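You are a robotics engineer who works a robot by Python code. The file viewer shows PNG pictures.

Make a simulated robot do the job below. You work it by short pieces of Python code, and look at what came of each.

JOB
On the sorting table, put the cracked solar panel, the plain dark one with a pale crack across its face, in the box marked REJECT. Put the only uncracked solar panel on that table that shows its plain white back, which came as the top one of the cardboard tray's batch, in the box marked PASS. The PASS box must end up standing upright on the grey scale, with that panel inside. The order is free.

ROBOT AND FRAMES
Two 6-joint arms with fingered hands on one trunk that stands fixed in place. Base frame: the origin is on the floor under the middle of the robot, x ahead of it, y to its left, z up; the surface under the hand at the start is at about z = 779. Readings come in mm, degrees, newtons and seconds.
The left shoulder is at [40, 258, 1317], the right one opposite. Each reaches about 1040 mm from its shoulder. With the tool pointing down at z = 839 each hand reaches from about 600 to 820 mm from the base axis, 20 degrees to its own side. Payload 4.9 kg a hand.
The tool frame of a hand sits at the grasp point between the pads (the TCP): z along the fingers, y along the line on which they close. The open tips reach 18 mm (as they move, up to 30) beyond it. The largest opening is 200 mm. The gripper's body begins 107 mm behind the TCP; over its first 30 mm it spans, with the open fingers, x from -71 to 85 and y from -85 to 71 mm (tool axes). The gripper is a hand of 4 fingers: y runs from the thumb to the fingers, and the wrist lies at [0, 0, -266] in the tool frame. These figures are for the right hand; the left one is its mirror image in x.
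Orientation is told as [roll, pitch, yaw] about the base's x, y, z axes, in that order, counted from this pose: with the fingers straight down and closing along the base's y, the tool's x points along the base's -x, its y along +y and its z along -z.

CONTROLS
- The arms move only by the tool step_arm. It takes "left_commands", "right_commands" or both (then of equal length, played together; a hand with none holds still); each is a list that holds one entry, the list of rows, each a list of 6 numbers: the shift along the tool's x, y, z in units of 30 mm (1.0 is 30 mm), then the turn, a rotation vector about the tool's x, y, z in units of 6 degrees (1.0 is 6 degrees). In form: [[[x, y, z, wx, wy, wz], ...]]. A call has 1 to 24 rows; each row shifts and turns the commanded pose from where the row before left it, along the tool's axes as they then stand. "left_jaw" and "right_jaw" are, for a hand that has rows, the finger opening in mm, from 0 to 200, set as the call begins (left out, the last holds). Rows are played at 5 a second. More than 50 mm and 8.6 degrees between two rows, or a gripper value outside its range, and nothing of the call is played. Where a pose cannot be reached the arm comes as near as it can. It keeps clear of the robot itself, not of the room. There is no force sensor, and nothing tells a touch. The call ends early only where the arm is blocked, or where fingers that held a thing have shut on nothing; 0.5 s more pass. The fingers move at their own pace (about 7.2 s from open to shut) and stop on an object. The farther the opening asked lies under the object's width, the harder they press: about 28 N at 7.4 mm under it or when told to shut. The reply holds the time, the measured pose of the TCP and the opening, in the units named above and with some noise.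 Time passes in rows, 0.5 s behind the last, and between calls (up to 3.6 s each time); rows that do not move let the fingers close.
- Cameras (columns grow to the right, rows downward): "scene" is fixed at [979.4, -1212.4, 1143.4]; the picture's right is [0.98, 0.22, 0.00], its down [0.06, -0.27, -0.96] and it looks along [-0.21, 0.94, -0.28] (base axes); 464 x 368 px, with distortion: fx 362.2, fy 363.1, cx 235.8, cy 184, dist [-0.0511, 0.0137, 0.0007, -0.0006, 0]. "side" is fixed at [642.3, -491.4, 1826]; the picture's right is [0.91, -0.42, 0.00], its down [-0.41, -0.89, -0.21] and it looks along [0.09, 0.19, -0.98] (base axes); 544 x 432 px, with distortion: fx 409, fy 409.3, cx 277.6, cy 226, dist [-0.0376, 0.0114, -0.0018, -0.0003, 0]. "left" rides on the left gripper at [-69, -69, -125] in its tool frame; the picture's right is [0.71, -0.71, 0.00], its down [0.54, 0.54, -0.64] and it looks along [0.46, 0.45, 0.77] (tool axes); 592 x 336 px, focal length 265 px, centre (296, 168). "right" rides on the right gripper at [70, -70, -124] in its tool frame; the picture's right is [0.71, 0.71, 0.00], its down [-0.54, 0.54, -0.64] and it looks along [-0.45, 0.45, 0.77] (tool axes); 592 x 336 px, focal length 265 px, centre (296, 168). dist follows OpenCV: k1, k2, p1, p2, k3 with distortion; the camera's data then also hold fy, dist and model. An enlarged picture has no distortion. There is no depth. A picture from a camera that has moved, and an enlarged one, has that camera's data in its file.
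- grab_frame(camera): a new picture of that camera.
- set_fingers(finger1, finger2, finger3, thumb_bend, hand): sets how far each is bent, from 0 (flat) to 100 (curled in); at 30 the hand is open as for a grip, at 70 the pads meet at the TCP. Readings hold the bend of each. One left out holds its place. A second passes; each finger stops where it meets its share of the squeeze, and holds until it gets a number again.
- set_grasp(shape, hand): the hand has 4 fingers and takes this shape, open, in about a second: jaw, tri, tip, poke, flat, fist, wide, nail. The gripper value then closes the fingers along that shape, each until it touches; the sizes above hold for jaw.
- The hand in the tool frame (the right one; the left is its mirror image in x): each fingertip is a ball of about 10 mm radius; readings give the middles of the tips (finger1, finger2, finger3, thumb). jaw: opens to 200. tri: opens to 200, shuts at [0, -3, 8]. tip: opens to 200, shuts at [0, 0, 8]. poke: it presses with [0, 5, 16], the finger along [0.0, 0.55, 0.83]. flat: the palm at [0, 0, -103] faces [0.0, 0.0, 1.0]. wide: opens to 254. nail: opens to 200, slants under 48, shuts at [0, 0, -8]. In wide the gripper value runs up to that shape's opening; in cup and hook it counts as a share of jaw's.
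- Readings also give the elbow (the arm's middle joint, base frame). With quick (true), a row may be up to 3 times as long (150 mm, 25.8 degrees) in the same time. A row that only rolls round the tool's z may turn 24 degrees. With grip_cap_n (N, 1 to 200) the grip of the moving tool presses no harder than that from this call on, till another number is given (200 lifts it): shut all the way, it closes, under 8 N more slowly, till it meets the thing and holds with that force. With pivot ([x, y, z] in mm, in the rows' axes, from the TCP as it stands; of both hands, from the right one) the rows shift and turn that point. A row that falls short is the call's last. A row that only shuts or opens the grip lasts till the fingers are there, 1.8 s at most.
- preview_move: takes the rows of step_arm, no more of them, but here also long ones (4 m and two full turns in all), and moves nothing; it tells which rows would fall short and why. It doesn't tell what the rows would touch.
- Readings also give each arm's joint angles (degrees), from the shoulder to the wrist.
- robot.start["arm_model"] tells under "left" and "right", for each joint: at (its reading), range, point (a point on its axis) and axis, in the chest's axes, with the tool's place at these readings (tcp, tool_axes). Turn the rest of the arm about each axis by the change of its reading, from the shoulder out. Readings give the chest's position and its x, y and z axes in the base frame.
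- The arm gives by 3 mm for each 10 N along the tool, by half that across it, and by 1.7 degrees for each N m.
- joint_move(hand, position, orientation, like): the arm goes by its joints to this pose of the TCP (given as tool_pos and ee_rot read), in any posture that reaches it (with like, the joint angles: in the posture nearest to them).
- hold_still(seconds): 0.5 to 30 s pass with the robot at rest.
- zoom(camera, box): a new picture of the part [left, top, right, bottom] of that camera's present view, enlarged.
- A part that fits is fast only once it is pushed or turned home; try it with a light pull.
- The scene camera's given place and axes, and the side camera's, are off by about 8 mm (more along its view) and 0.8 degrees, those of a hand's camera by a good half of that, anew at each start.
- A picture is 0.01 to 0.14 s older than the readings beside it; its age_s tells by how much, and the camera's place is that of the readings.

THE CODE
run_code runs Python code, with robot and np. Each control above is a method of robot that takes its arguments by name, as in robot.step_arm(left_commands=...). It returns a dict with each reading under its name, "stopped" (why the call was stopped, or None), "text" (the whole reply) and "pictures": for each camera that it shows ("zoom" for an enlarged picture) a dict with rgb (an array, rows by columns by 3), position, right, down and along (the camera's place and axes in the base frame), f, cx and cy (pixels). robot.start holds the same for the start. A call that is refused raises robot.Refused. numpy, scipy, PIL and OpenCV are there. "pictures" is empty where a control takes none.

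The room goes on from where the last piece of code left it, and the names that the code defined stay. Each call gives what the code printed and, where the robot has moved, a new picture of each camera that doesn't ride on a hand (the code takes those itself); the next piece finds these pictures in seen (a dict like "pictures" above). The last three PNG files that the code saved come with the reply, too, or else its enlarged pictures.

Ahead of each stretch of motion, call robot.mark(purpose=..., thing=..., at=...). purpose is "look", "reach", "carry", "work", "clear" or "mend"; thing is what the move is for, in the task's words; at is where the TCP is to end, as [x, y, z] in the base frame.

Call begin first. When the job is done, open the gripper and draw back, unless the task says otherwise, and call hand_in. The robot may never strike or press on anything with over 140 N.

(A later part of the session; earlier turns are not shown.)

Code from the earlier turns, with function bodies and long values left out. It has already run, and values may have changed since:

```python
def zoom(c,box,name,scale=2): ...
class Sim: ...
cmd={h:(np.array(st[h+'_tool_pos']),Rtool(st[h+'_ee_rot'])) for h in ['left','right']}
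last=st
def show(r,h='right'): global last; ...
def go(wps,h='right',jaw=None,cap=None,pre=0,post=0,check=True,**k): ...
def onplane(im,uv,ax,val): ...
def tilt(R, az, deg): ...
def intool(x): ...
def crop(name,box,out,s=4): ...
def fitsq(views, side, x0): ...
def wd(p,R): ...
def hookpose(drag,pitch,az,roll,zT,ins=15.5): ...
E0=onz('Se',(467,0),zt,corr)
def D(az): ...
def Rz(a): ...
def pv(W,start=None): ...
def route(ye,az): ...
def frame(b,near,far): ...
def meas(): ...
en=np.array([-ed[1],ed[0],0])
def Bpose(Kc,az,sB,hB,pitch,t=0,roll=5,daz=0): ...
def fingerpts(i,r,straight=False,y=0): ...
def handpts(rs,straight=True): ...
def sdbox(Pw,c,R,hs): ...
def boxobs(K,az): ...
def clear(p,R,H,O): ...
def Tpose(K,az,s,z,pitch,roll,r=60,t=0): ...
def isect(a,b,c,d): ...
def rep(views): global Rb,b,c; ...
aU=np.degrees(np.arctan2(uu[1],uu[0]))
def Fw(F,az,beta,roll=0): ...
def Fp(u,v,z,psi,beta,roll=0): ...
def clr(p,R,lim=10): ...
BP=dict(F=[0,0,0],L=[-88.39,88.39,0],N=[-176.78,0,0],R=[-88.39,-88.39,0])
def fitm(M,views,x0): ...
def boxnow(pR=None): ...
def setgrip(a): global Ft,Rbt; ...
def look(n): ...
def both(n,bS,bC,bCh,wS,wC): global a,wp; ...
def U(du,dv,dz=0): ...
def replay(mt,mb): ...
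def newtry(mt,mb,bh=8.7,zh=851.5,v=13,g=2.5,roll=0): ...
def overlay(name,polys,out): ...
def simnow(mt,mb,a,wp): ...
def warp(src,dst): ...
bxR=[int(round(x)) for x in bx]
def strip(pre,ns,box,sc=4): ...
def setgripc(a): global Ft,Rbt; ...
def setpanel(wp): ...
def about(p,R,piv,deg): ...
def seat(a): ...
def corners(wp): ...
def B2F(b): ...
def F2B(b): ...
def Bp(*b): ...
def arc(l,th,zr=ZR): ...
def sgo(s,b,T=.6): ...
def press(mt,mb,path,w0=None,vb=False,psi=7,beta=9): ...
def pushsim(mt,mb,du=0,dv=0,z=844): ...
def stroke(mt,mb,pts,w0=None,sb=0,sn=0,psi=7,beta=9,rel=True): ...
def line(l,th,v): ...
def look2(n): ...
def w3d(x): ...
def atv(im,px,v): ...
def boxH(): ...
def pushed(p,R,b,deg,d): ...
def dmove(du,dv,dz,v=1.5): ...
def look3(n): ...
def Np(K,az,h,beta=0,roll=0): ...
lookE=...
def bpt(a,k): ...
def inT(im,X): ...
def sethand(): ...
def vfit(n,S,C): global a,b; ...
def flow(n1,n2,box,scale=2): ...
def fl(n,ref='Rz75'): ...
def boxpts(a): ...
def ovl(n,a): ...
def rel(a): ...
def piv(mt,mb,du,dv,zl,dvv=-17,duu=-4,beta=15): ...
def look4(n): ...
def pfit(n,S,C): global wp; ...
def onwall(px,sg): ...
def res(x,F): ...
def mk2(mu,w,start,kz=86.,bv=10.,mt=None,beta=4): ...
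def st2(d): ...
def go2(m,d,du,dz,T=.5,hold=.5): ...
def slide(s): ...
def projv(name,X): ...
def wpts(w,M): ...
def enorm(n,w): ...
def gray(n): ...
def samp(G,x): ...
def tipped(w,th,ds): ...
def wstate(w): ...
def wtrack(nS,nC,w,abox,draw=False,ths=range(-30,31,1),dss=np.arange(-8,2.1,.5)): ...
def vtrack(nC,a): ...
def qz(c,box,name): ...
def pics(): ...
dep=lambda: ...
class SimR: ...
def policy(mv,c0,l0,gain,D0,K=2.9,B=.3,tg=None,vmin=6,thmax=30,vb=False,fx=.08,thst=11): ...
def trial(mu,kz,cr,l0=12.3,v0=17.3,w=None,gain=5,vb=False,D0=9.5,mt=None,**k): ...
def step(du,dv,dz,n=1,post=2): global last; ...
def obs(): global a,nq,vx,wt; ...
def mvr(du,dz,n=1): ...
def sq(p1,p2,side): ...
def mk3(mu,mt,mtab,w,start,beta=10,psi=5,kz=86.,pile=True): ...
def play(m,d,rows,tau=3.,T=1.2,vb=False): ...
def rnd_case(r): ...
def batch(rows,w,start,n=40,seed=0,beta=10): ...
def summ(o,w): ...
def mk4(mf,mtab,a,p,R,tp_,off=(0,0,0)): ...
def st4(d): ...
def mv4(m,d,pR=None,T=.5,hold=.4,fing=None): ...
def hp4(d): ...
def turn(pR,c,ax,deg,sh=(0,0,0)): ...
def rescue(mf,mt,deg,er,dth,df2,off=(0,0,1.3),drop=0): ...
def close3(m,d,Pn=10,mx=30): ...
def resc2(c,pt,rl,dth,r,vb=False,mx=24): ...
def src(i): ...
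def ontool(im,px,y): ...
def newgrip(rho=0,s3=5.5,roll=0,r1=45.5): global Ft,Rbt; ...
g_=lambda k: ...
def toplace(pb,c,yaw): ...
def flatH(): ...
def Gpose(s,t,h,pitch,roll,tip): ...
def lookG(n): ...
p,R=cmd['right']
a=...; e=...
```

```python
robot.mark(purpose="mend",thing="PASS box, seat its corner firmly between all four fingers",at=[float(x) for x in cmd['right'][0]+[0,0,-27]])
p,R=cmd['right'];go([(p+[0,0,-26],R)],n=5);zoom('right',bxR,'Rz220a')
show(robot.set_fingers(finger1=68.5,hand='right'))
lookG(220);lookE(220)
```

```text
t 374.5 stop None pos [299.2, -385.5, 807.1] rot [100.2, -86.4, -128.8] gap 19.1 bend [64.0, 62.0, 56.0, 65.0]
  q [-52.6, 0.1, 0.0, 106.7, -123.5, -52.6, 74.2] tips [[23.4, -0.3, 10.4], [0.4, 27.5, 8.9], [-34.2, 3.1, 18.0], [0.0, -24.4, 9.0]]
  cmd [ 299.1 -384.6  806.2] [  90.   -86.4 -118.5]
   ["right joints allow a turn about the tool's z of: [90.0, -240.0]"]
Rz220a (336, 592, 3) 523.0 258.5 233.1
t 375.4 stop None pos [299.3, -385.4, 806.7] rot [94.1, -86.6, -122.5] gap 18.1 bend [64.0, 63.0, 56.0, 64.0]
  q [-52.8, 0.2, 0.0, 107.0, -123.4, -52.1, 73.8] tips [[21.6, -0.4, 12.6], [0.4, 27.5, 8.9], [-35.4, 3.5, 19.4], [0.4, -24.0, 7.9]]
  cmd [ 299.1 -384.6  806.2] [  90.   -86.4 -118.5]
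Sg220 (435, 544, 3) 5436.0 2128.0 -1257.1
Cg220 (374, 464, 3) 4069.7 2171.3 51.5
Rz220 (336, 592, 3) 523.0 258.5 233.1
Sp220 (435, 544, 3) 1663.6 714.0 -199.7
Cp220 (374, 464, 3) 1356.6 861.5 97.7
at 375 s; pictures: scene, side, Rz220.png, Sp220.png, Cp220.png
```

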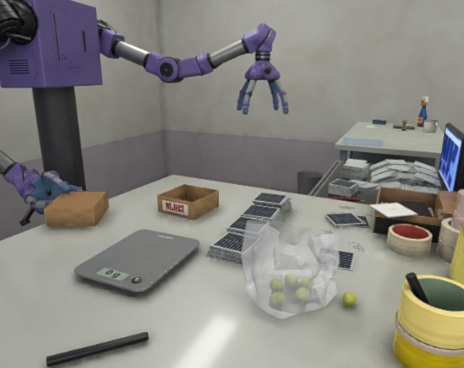

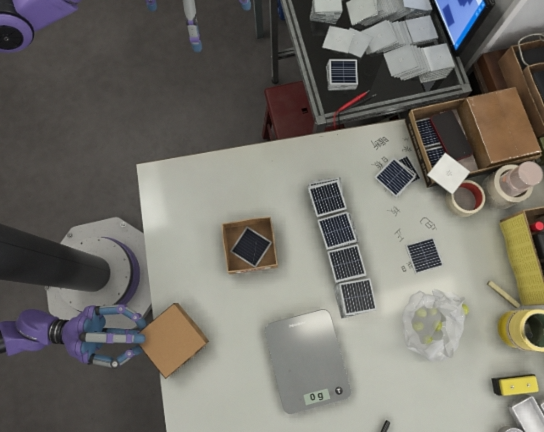

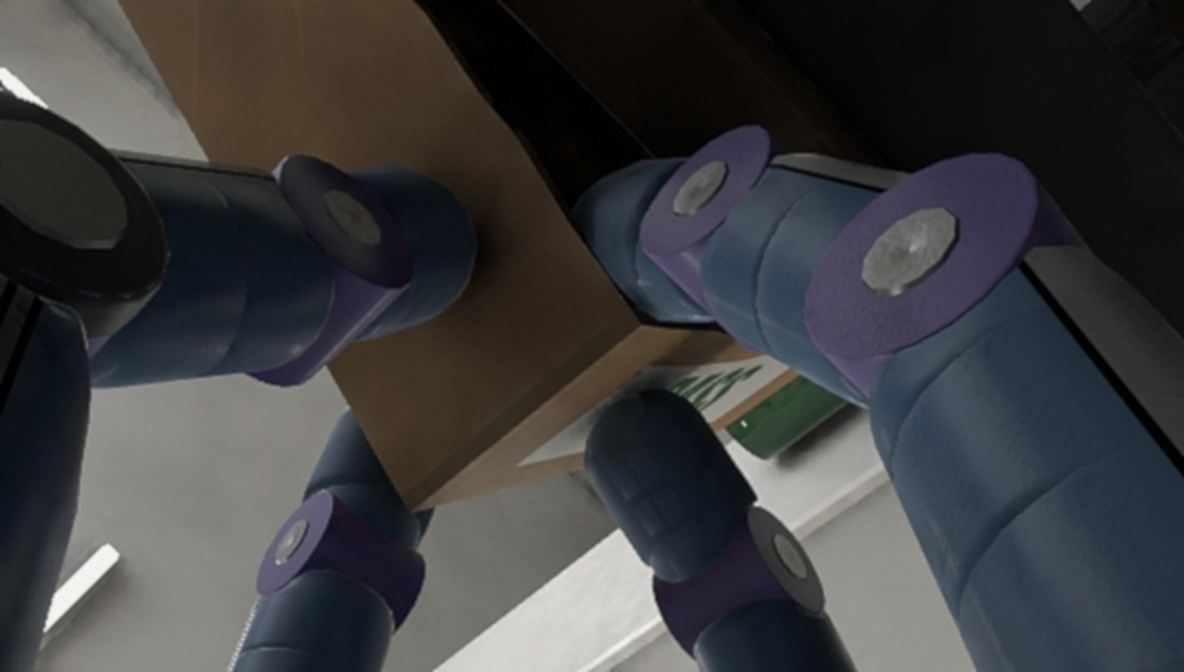

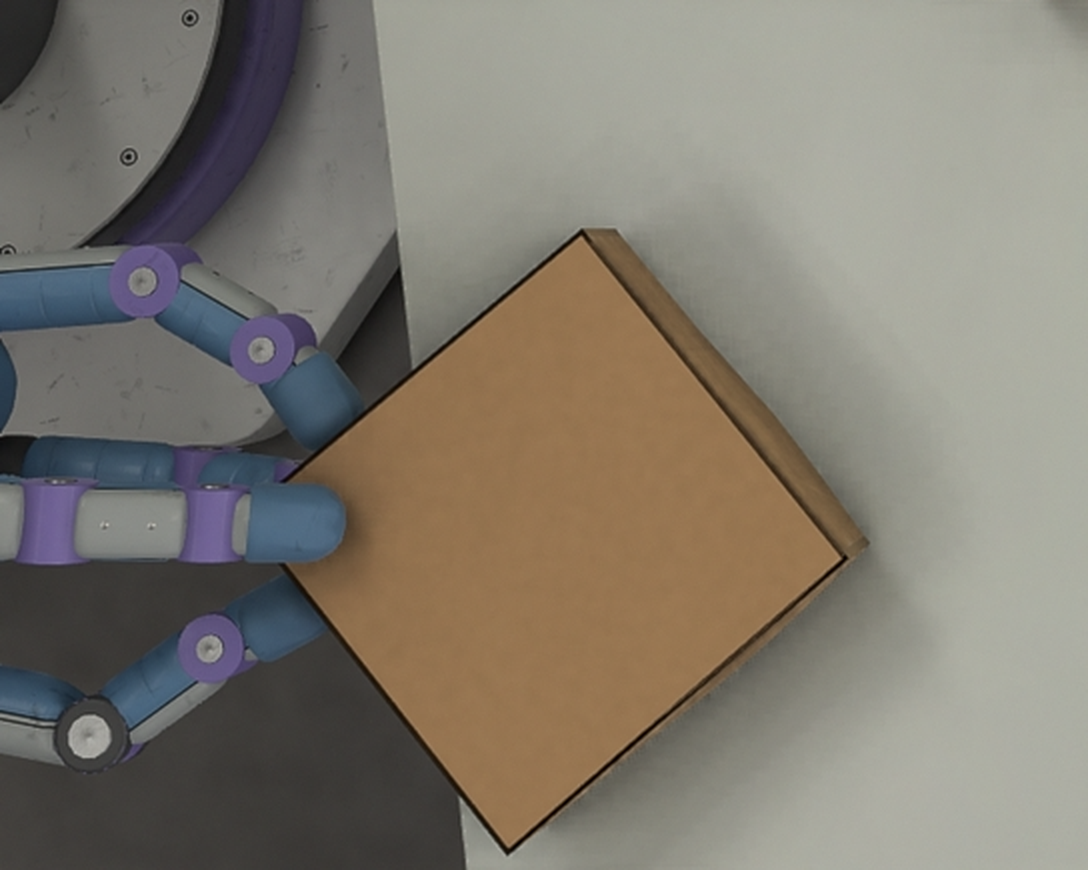

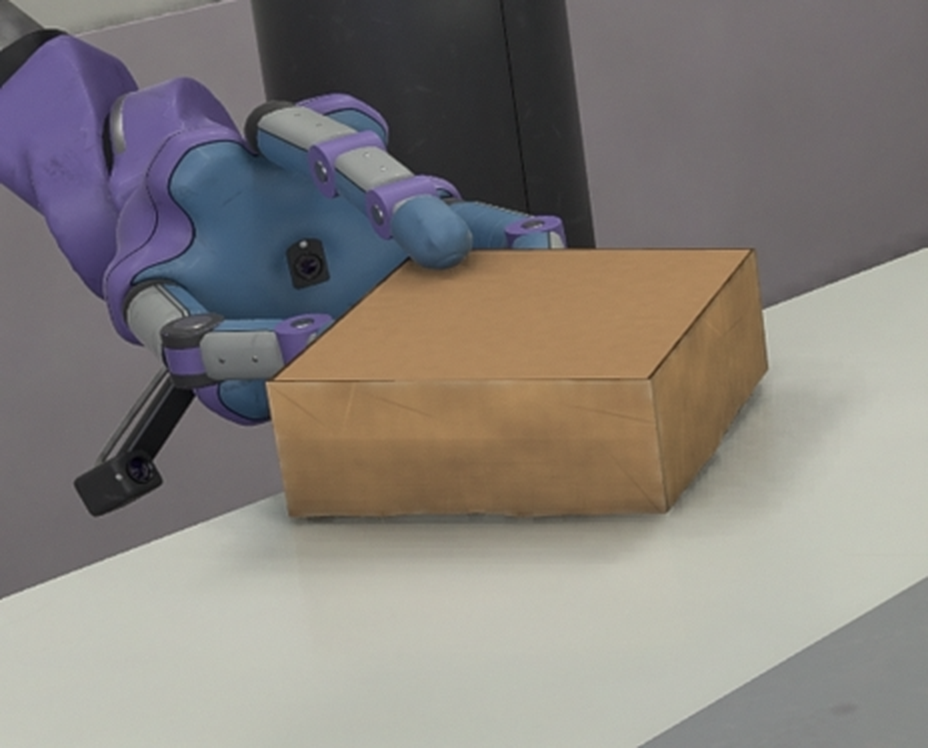

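```python
show(robot.set_fingers(finger1=58,hand='right'));show(robot.hold_still(seconds=.5))
if last['right_fingertips'][0][0]>36.5:
    show(robot.set_fingers(finger2=66.1,thumb_bend=67.3,hand='right'));show(robot.hold_still(seconds=.5))
lookG(221);lookE(221)
```

```text
t 376.3 stop None pos [299.4, -385.4, 806.9] rot [92.9, -86.6, -121.3] gap 30.2 bend [58.0, 64.0, 58.0, 64.0]
  q [-52.8, 0.2, 0.0, 107.1, -123.3, -52.0, 73.6] tips [[36.6, 1.0, 11.5], [-0.4, 26.5, 7.0], [-29.4, 1.6, 17.8], [0.4, -24.9, 9.0]]
  cmd [ 299.1 -384.6  806.2] [  90.   -86.4 -118.5]
t 376.8 stop None pos [299.3, -385.4, 806.9] rot [92.7, -86.5, -121.2] gap 30.8 bend [58.0, 64.0, 58.0, 64.0]
  q [-52.8, 0.2, 0.0, 107.1, -123.3, -52.0, 73.6] tips [[37.0, 1.1, 13.2], [-0.4, 26.5, 7.0], [-29.4, 1.6, 17.8], [0.4, -24.9, 9.0]]
  cmd [ 299.1 -384.6  806.2] [  90.   -86.4 -118.5]
t 378.1 stop None pos [299.3, -385.5, 806.9] rot [93.2, -86.5, -121.6] gap 29.0 bend [57.0, 68.0, 58.0, 64.0]
  q [-52.8, 0.2, 0.0, 107.1, -123.3, -52.0, 73.7] tips [[38.2, 0.7, 14.0], [0.3, 15.9, 6.5], [-29.4, 1.6, 17.8], [-0.1, -21.3, 6.4]]
  cmd [ 299.1 -384.6  806.2] [  90.   -86.4 -118.5]
t 378.6 stop None pos [299.4, -385.5, 806.9] rot [93.3, -86.5, -121.8] gap 27.2 bend [57.0, 66.0, 58.0, 67.0]
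  q [-52.8, 0.2, 0.0, 107.1, -123.3, -52.0, 73.7] tips [[38.2, 0.7, 14.0], [-0.2, 19.6, 8.4], [-29.4, 1.6, 17.8], [0.2, -17.1, 8.6]]
  cmd [ 299.1 -384.6  806.2] [  90.   -86.4 -118.5]
Sg221 (435, 544, 3) 5436.0 2128.0 -1257.1
Cg221 (374, 464, 3) 4069.7 2171.3 51.5
Rz221 (336, 592, 3) 523.0 258.5 233.1
Sp221 (435, 544, 3) 1663.6 714.0 -199.7
Cp221 (374, 464, 3) 1356.6 861.5 97.7
at 379 s; pictures: scene, side, Rz221.png, Sp221.png, Cp221.png
```

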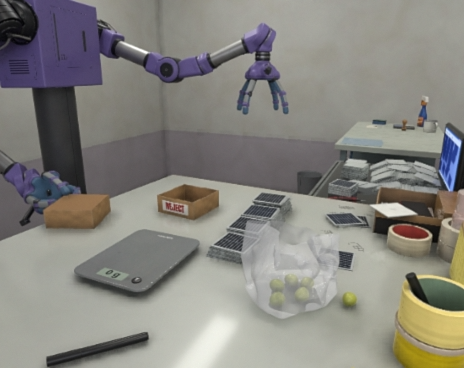

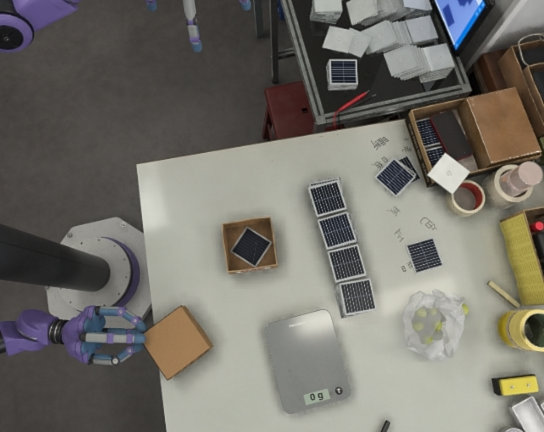

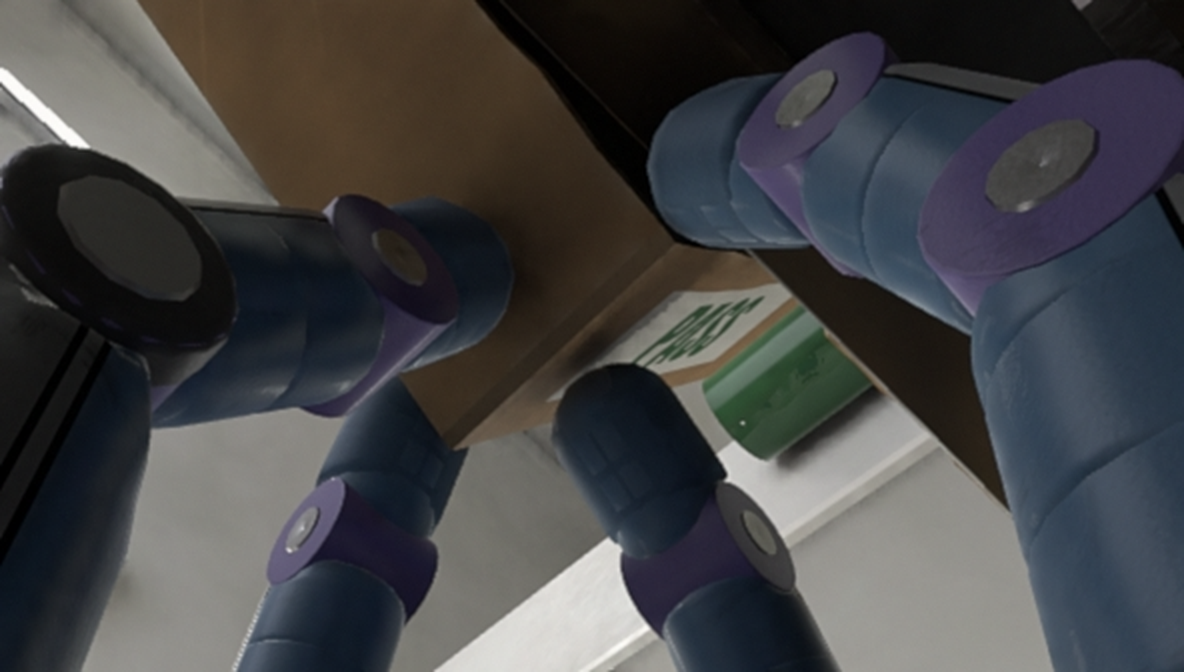

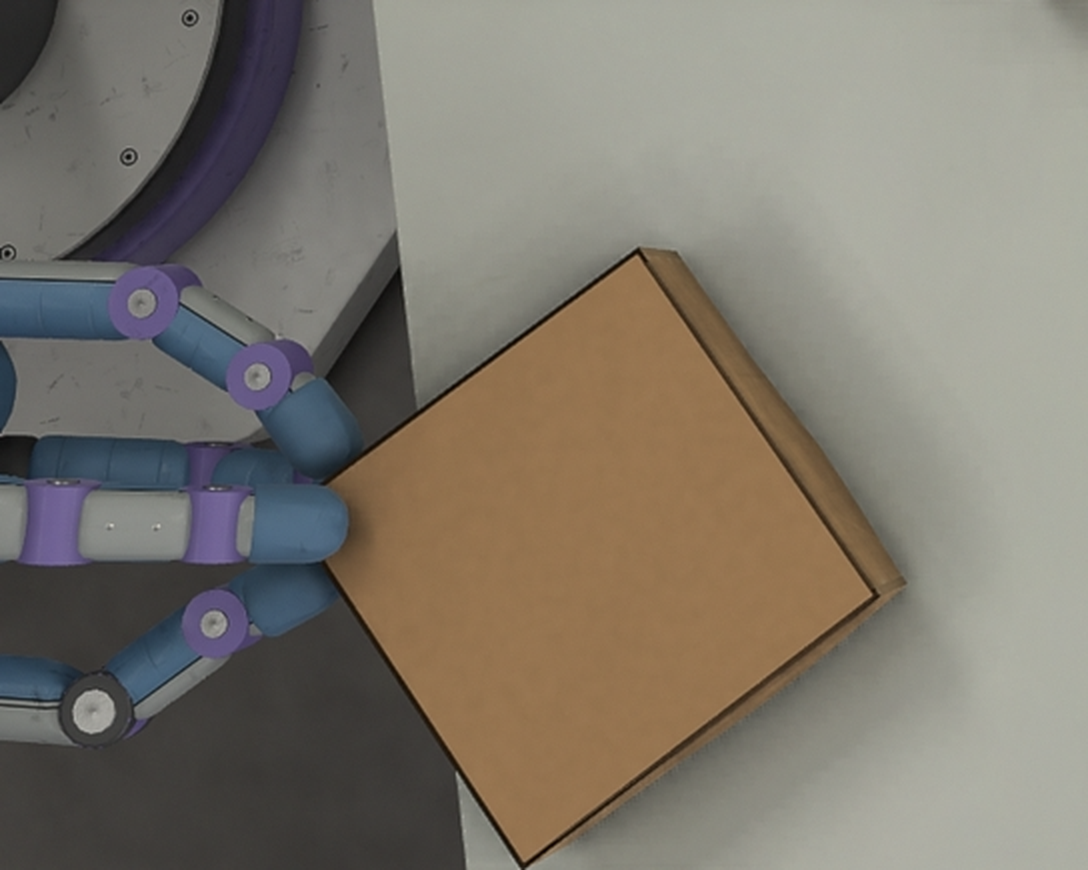

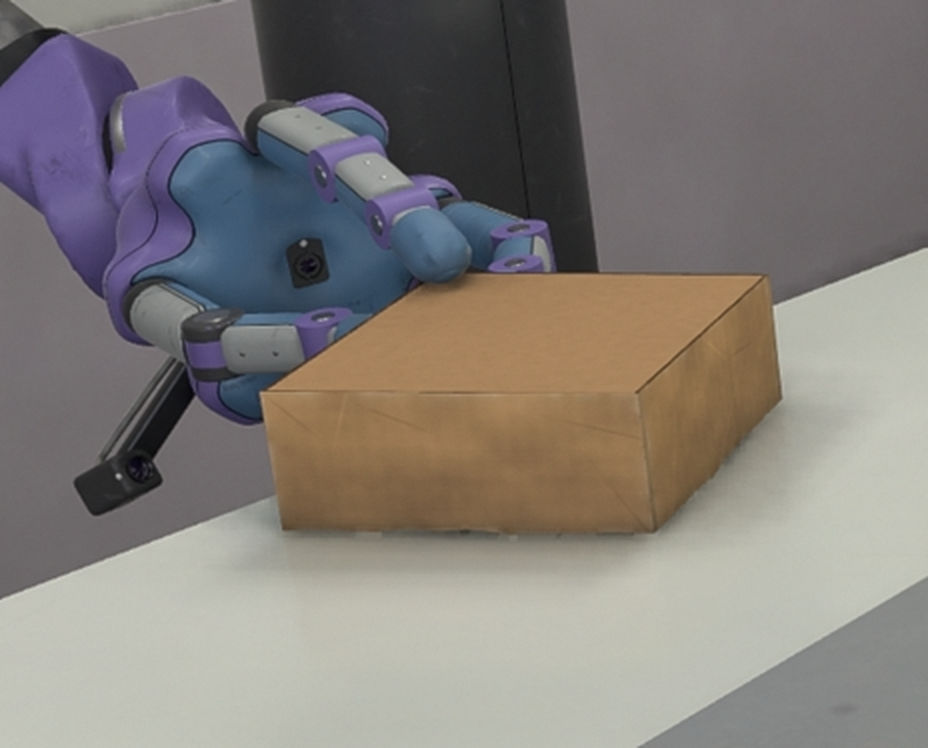

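```python
a,e=fitm(BP,{'Sp221':dict(F=(879,596),L=(639,248),R=(523,868),Fb=(908,584),Lb=(677,252)),'Cp221':dict(F=(637,393),L=(767,275),R=(259,392),Fb=(655,531),Rb=(283,530),Lb=(782,398))},a);print(a,e);seat(a);rel(a)
Kc=bpt(a,'Nb');az=a[3]+aU;print(Kc,az,(E0-Kc)@en);Kc[2]=778.4
for n in ('Rz221','Sg221'): ovl(n,a)
```

```text
[-642.3 -270.7  828.5  -21.2   -0.3    0. ] 2.2
[array([  5.9,   1.8, -58.7]), array([ -0.9,  17.8, -19.2]), array([10. , -1.1,  8.8]), array([  2. , -18.6, -21.8])] side gaps [np.float64(3.2397511890695245), np.float64(1.737999877819)]
N,Nb in tool [array([-20.4,   2.9,   7.9]), array([29.5, -0.1,  8. ])] yaw,-rho,roll [-4.3 -0.4 -3.5]
[ 307.4 -387.9  777.5] -32.793884345187664 26.31496873800557
at 379 s; pictures: Rz221o.png, Sg221o.png
```

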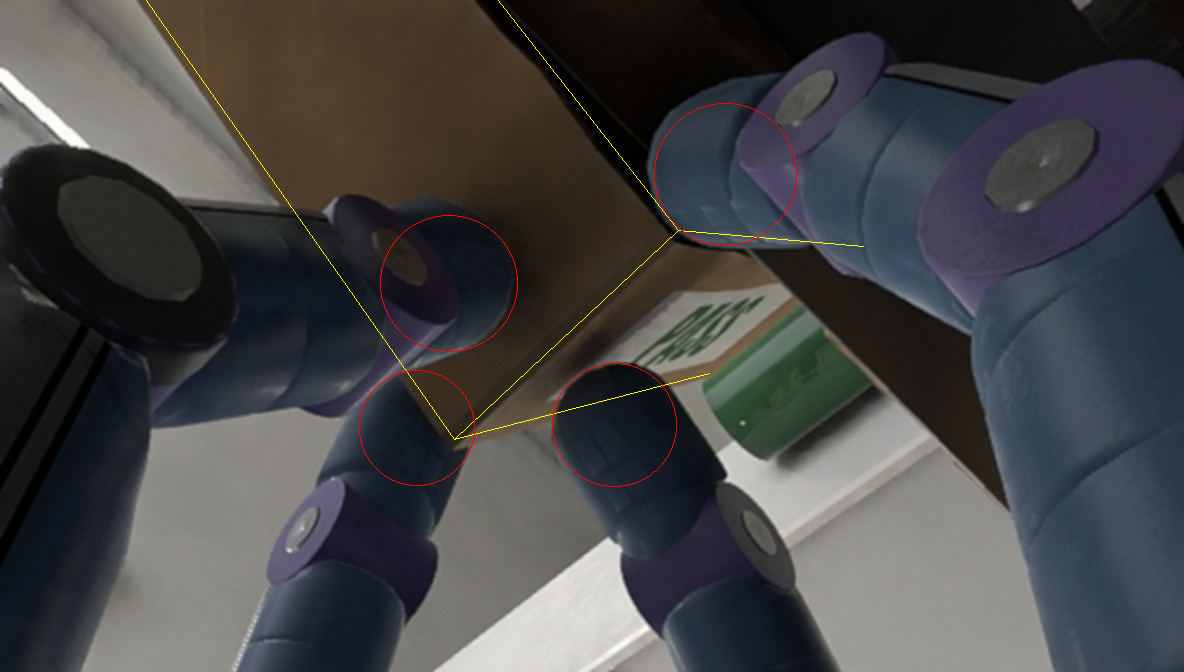

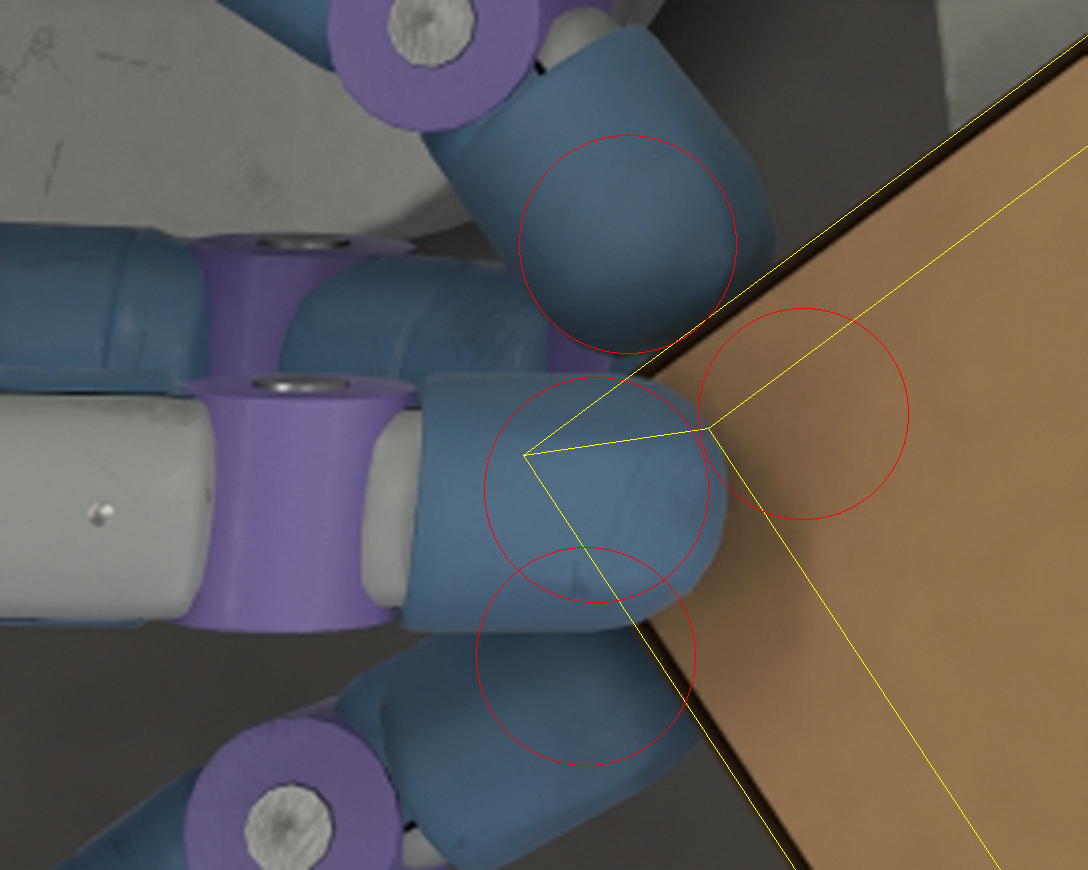

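```python
show(robot.set_fingers(finger1=54,hand='right'))
tp3=np.array(last['right_fingertips'][2]);pm,Rm=meas();p,R=cmd['right'];off=(pm+Rm@tp3)-(p+R@tp3);print('off',off@Rz(az))
tg=Gpose(11.5,0,61,0,-1.6,tp3);go([(p+[0,0,2],R),(tg[0]-off,tg[1])],n=6);seat(a)
lookG(222);lookE(222)
```

```text
t 379.7 stop None pos [299.4, -385.5, 806.9] rot [93.2, -86.5, -121.7] gap 37.7 bend [54.0, 66.0, 58.0, 67.0]
  q [-52.8, 0.2, 0.0, 107.1, -123.3, -52.0, 73.7] tips [[49.9, -0.3, 8.8], [-0.2, 19.6, 8.4], [-29.4, 1.6, 17.8], [0.2, -17.1, 8.6]]
  cmd [ 299.1 -384.6  806.2] [  90.   -86.4 -118.5]
off [ 0.6 -0.6  0.8]
t 381.2 stop None pos [301.9, -386.2, 809.0] rot [92.9, -88.2, -125.5] gap 37.8 bend [54.0, 66.0, 59.0, 67.0]
  q [-51.6, -3.1, 0.0, 107.3, -121.1, -52.8, 68.4] tips [[49.9, -0.3, 8.8], [-0.2, 19.6, 8.4], [-28.6, 1.6, 17.5], [0.2, -17.1, 8.6]]
  cmd [ 301.4 -384.3  809.2] [  90.   -88.4 -122.8]
   ["right joints allow a turn about the tool's z of: [100.0, -240.0]"]
[array([  3.3,  -0.2, -68.4]), array([  3. ,  18.1, -17.7]), array([12.3, -0.7, 10.1]), array([  3.3, -18.6, -19.2])] side gaps [np.float64(0.6534678691148024), np.float64(0.7669094283594511)]
Sg222 (435, 544, 3) 5436.0 2128.0 -1257.1
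Cg222 (374, 464, 3) 4069.7 2171.3 51.5
Rz222 (336, 592, 3) 523.0 258.5 233.1
Sp222 (435, 544, 3) 1663.6 714.0 -199.7
Cp222 (374, 464, 3) 1356.6 861.5 97.7
at 381 s; pictures: scene, side, Rz222.png, Sp222.png, Cp222.png
```

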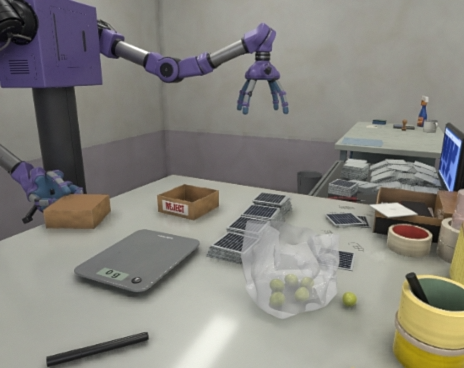

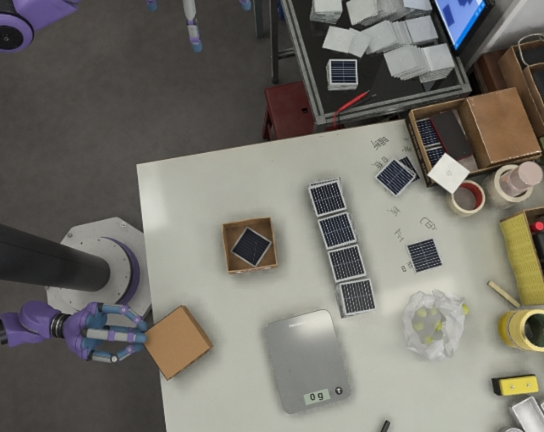

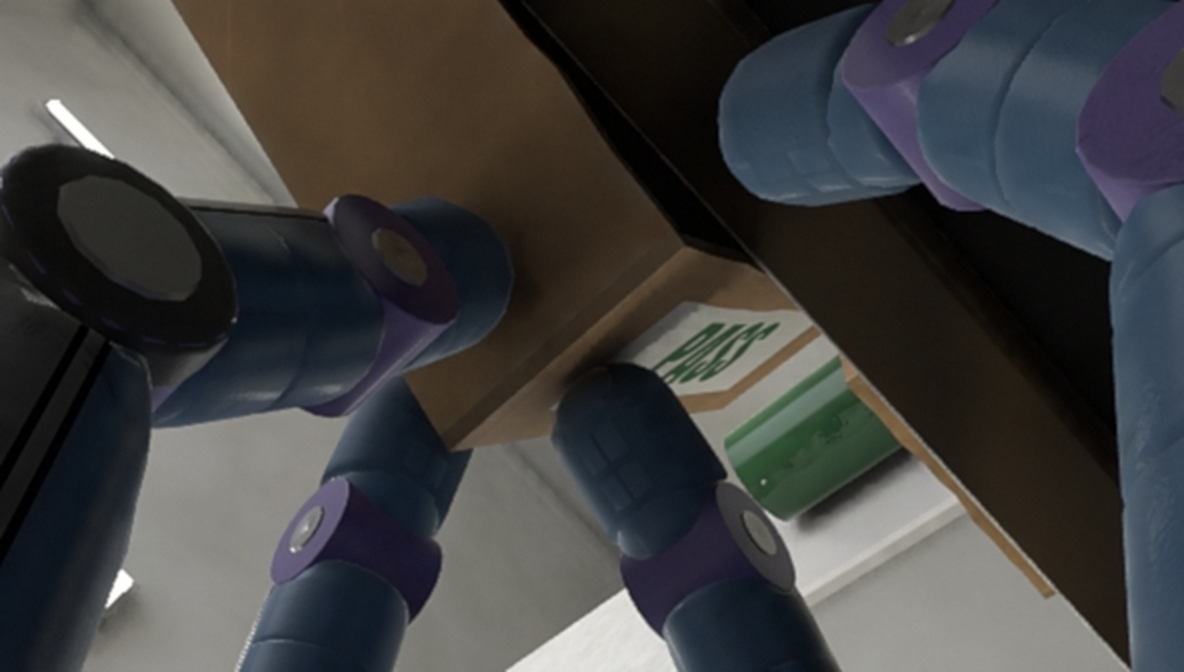

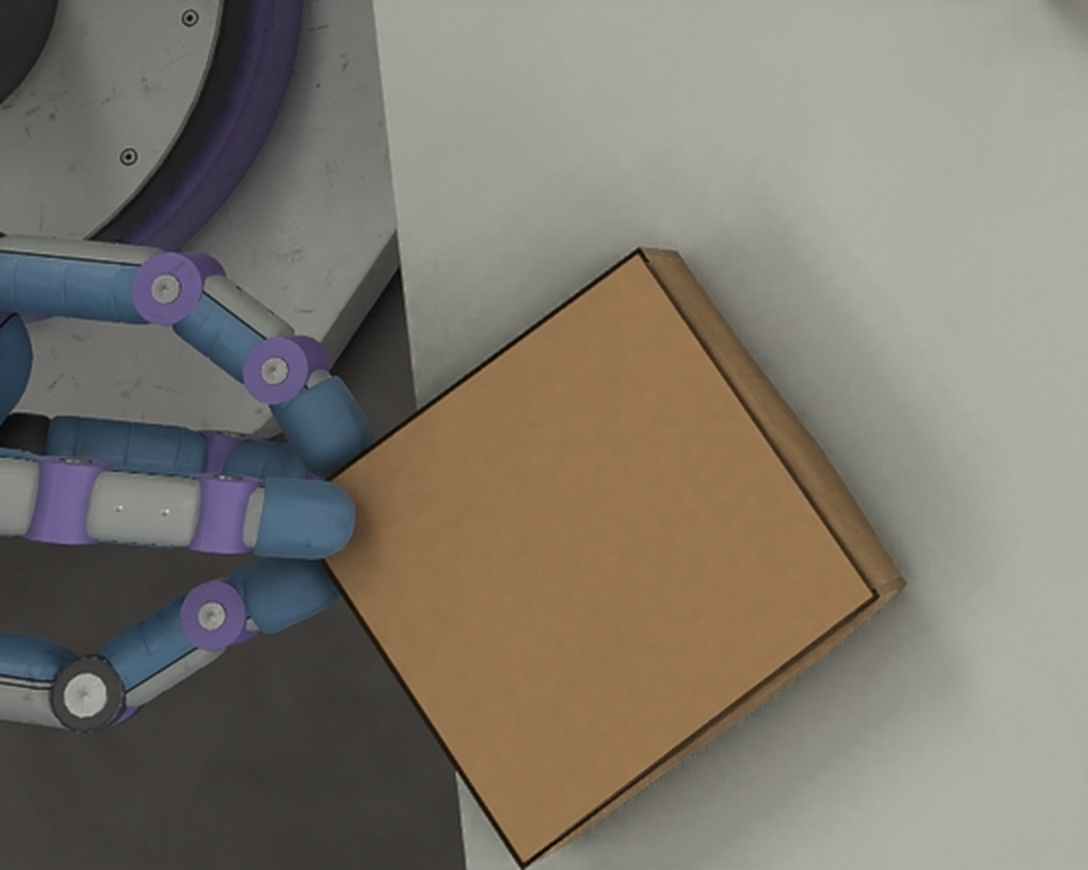

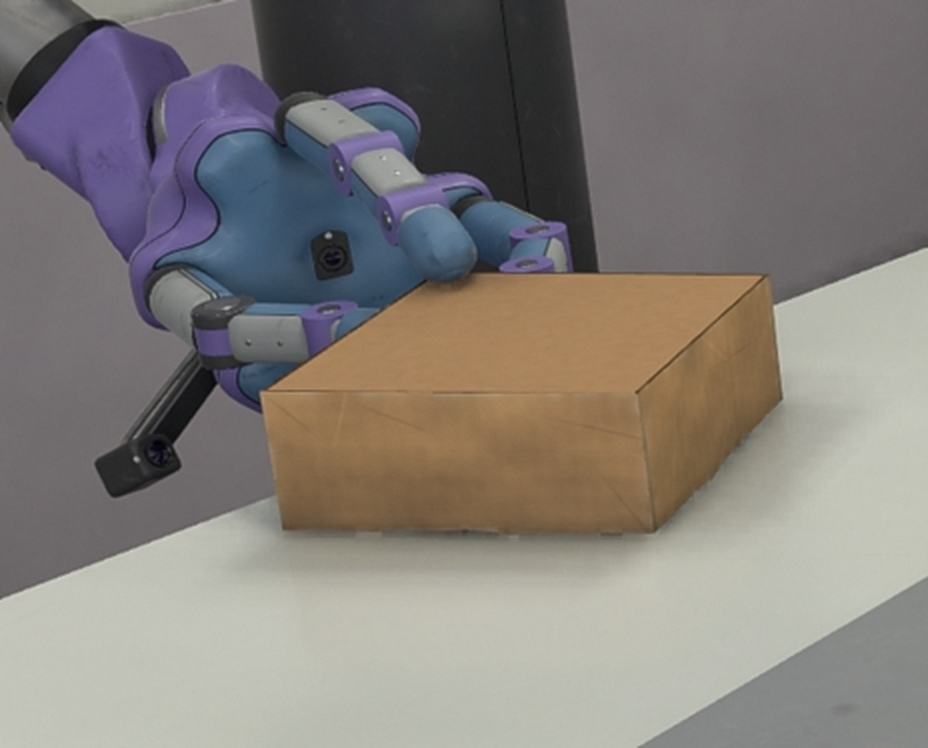

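```python
show(robot.set_fingers(finger3=55.5,finger2=63.1,thumb_bend=63.1,finger1=61,hand='right'))
for i in range(5):
    T_=np.array(last['right_fingertips'])
    if T_[2,2]<10 and T_[2,0]<-44: break
    show(robot.hold_still(seconds=.6))
seat(a);lookE(223)
```

```text
t 382.4 stop None pos [302.0, -386.3, 808.8] rot [92.4, -88.2, -125.0] gap 27.4 bend [61.0, 63.0, 52.0, 63.0]
  q [-51.5, -3.1, 0.0, 107.3, -121.1, -52.8, 68.4] tips [[33.7, 0.4, 9.1], [-0.1, 27.3, 8.2], [-51.4, 0.0, 16.1], [-0.3, -27.6, 7.7]]
  cmd [ 301.4 -384.3  809.2] [  90.   -88.4 -122.8]
t 383.0 stop None pos [302.0, -386.3, 808.8] rot [92.4, -88.2, -125.0] gap 27.4 bend [61.0, 63.0, 52.0, 63.0]
  q [-51.5, -3.1, 0.0, 107.2, -121.1, -52.8, 68.4] tips [[33.7, 0.4, 9.1], [-0.1, 27.3, 8.2], [-53.8, 0.0, 13.2], [-0.3, -27.6, 7.7]]
  cmd [ 301.4 -384.3  809.2] [  90.   -88.4 -122.8]
t 383.6 stop None pos [302.0, -386.3, 808.8] rot [92.4, -88.2, -125.0] gap 27.4 bend [61.0, 63.0, 55.0, 63.0]
  q [-51.5, -3.1, 0.0, 107.2, -121.1, -52.8, 68.4] tips [[33.7, 0.4, 9.1], [-0.1, 27.3, 8.2], [-46.9, -0.1, 9.2], [-0.3, -27.6, 7.7]]
  cmd [ 301.4 -384.3  809.2] [  90.   -88.4 -122.8]
[array([  3.8,  -0.1, -52.4]), array([  2.9,  25.8, -17.8]), array([ 4.2, -3.1, 28.2]), array([  2.6, -29.1, -19.3])] side gaps [np.float64(6.138325661248178), np.float64(8.736212005318375)]
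Rz223 (336, 592, 3) 523.0 258.5 233.1
Sp223 (435, 544, 3) 1663.6 714.0 -199.7
Cp223 (374, 464, 3) 1356.6 861.5 97.7
at 384 s; pictures: scene, side, Rz223.png, Sp223.png, Cp223.png
```

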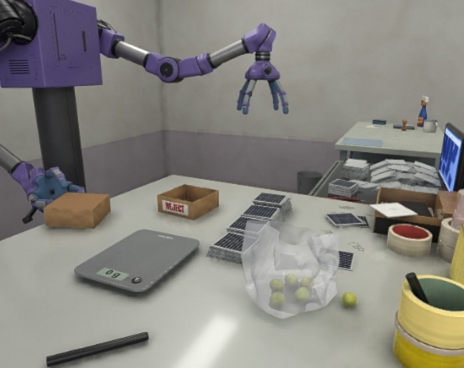

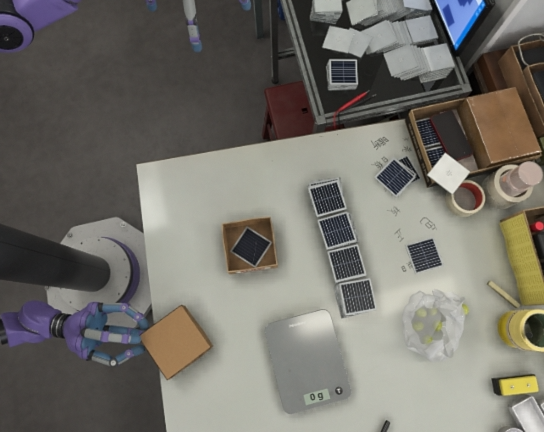

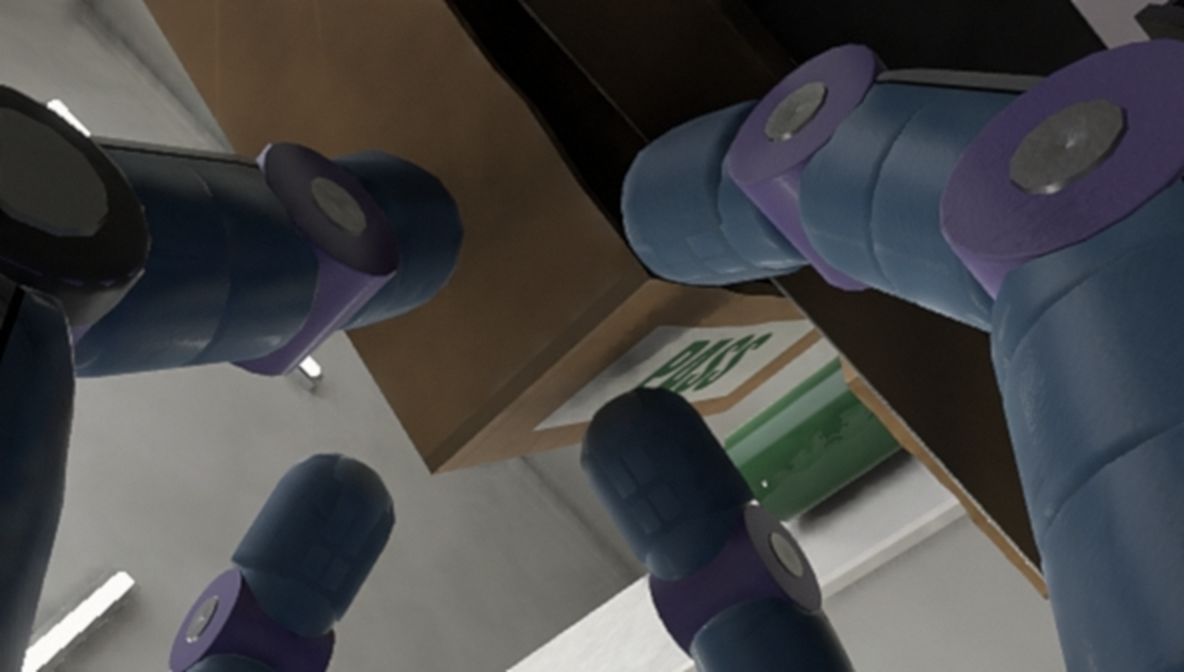

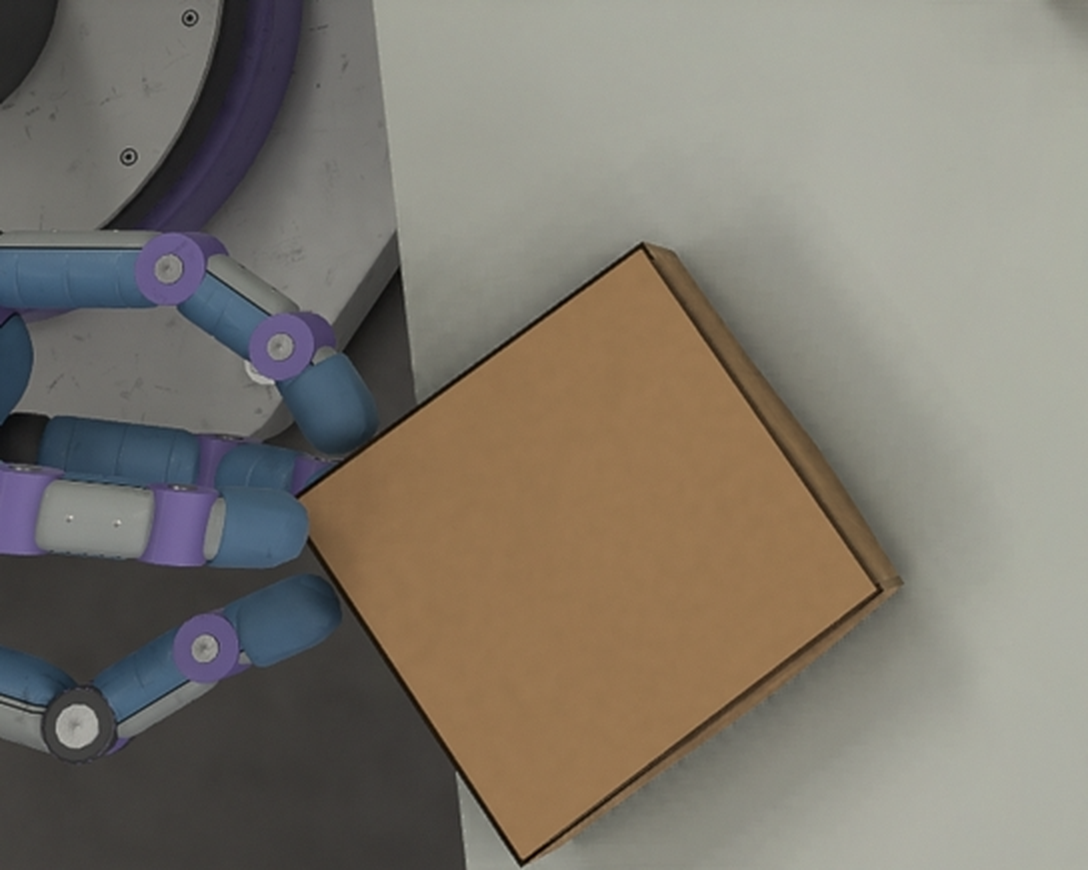

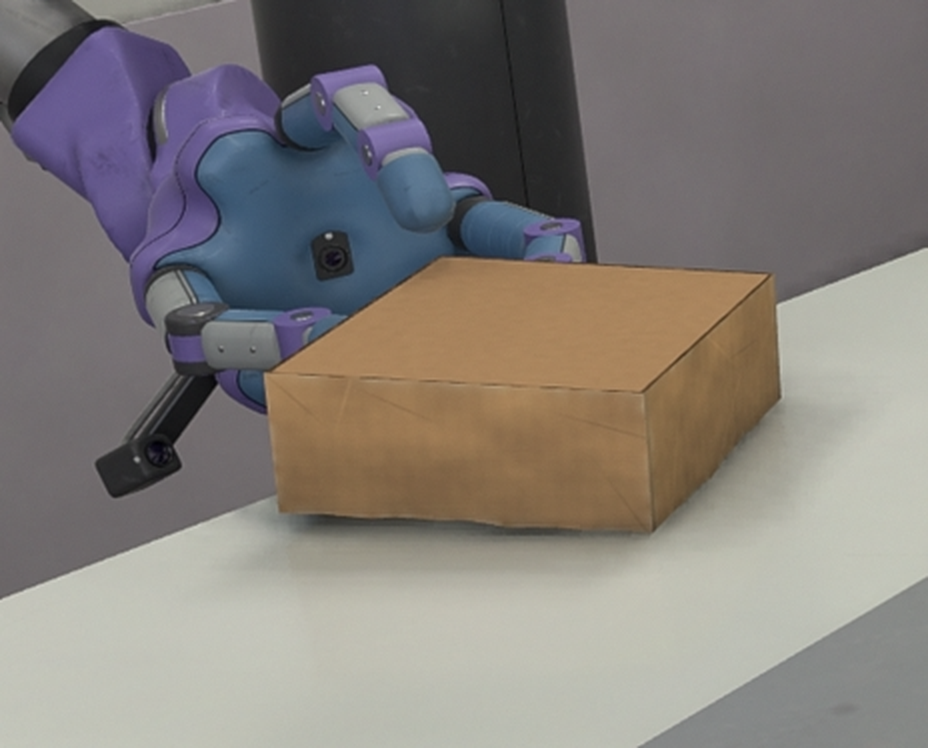

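```python
tp1=np.array(last['right_fingertips'][0]);pm,Rm=meas();p,R=cmd['right'];off=(pm+Rm@tp1)-(p+R@tp1);print('off',off@Rz(az))
def G1(s,t,h,pitch=0,roll=0):
    q=Gpose(s,t,h,pitch,roll,tp1);return q[0]-off,q[1]
W=[G1(4,0,-13,0,-1),G1(10.5,0,-13),G1(11,0,-4),G1(-3,0,-4),G1(-1,0,-17,-1)]
go(W,v=5,w=1,rnd=.02);seat(a);lookG(224);lookE(224)
```

```text
off [ 1.6 -1.2 -0.4]
t 386.4 stop None pos [299.2, -381.9, 794.1] rot [-176.1, -89.2, 143.5] gap 27.0 bend [61.0, 63.0, 55.0, 63.0]
  q [-50.1, -3.5, 0.0, 103.6, -122.9, -55.5, 70.0] tips [[31.6, 0.2, 8.5], [-0.1, 27.3, 8.2], [-47.4, 0.4, 8.2], [-0.3, -27.6, 7.7]]
  cmd [ 297.4 -380.6  795.3] [180.  -89.  147.2]
   ["right joints allow a turn about the tool's z of: [100.0, -240.0]"]
[array([ -1.2,   0.8, -64.9]), array([ -1.9,  28. , -33.2]), array([-2.2,  1.1, 14.1]), array([ -2.2, -26.9, -32.9])] side gaps [np.float64(11.096890055996791), np.float64(10.606270173527562)]
Sg224 (435, 544, 3) 5436.0 2128.0 -1257.1
Cg224 (374, 464, 3) 4069.7 2171.3 51.5
Rz224 (336, 592, 3) 523.0 258.5 233.1
Sp224 (435, 544, 3) 1663.6 714.0 -199.7
Cp224 (374, 464, 3) 1356.6 861.5 97.7
at 386 s; pictures: scene, side, Rz224.png, Sp224.png, Cp224.png
```

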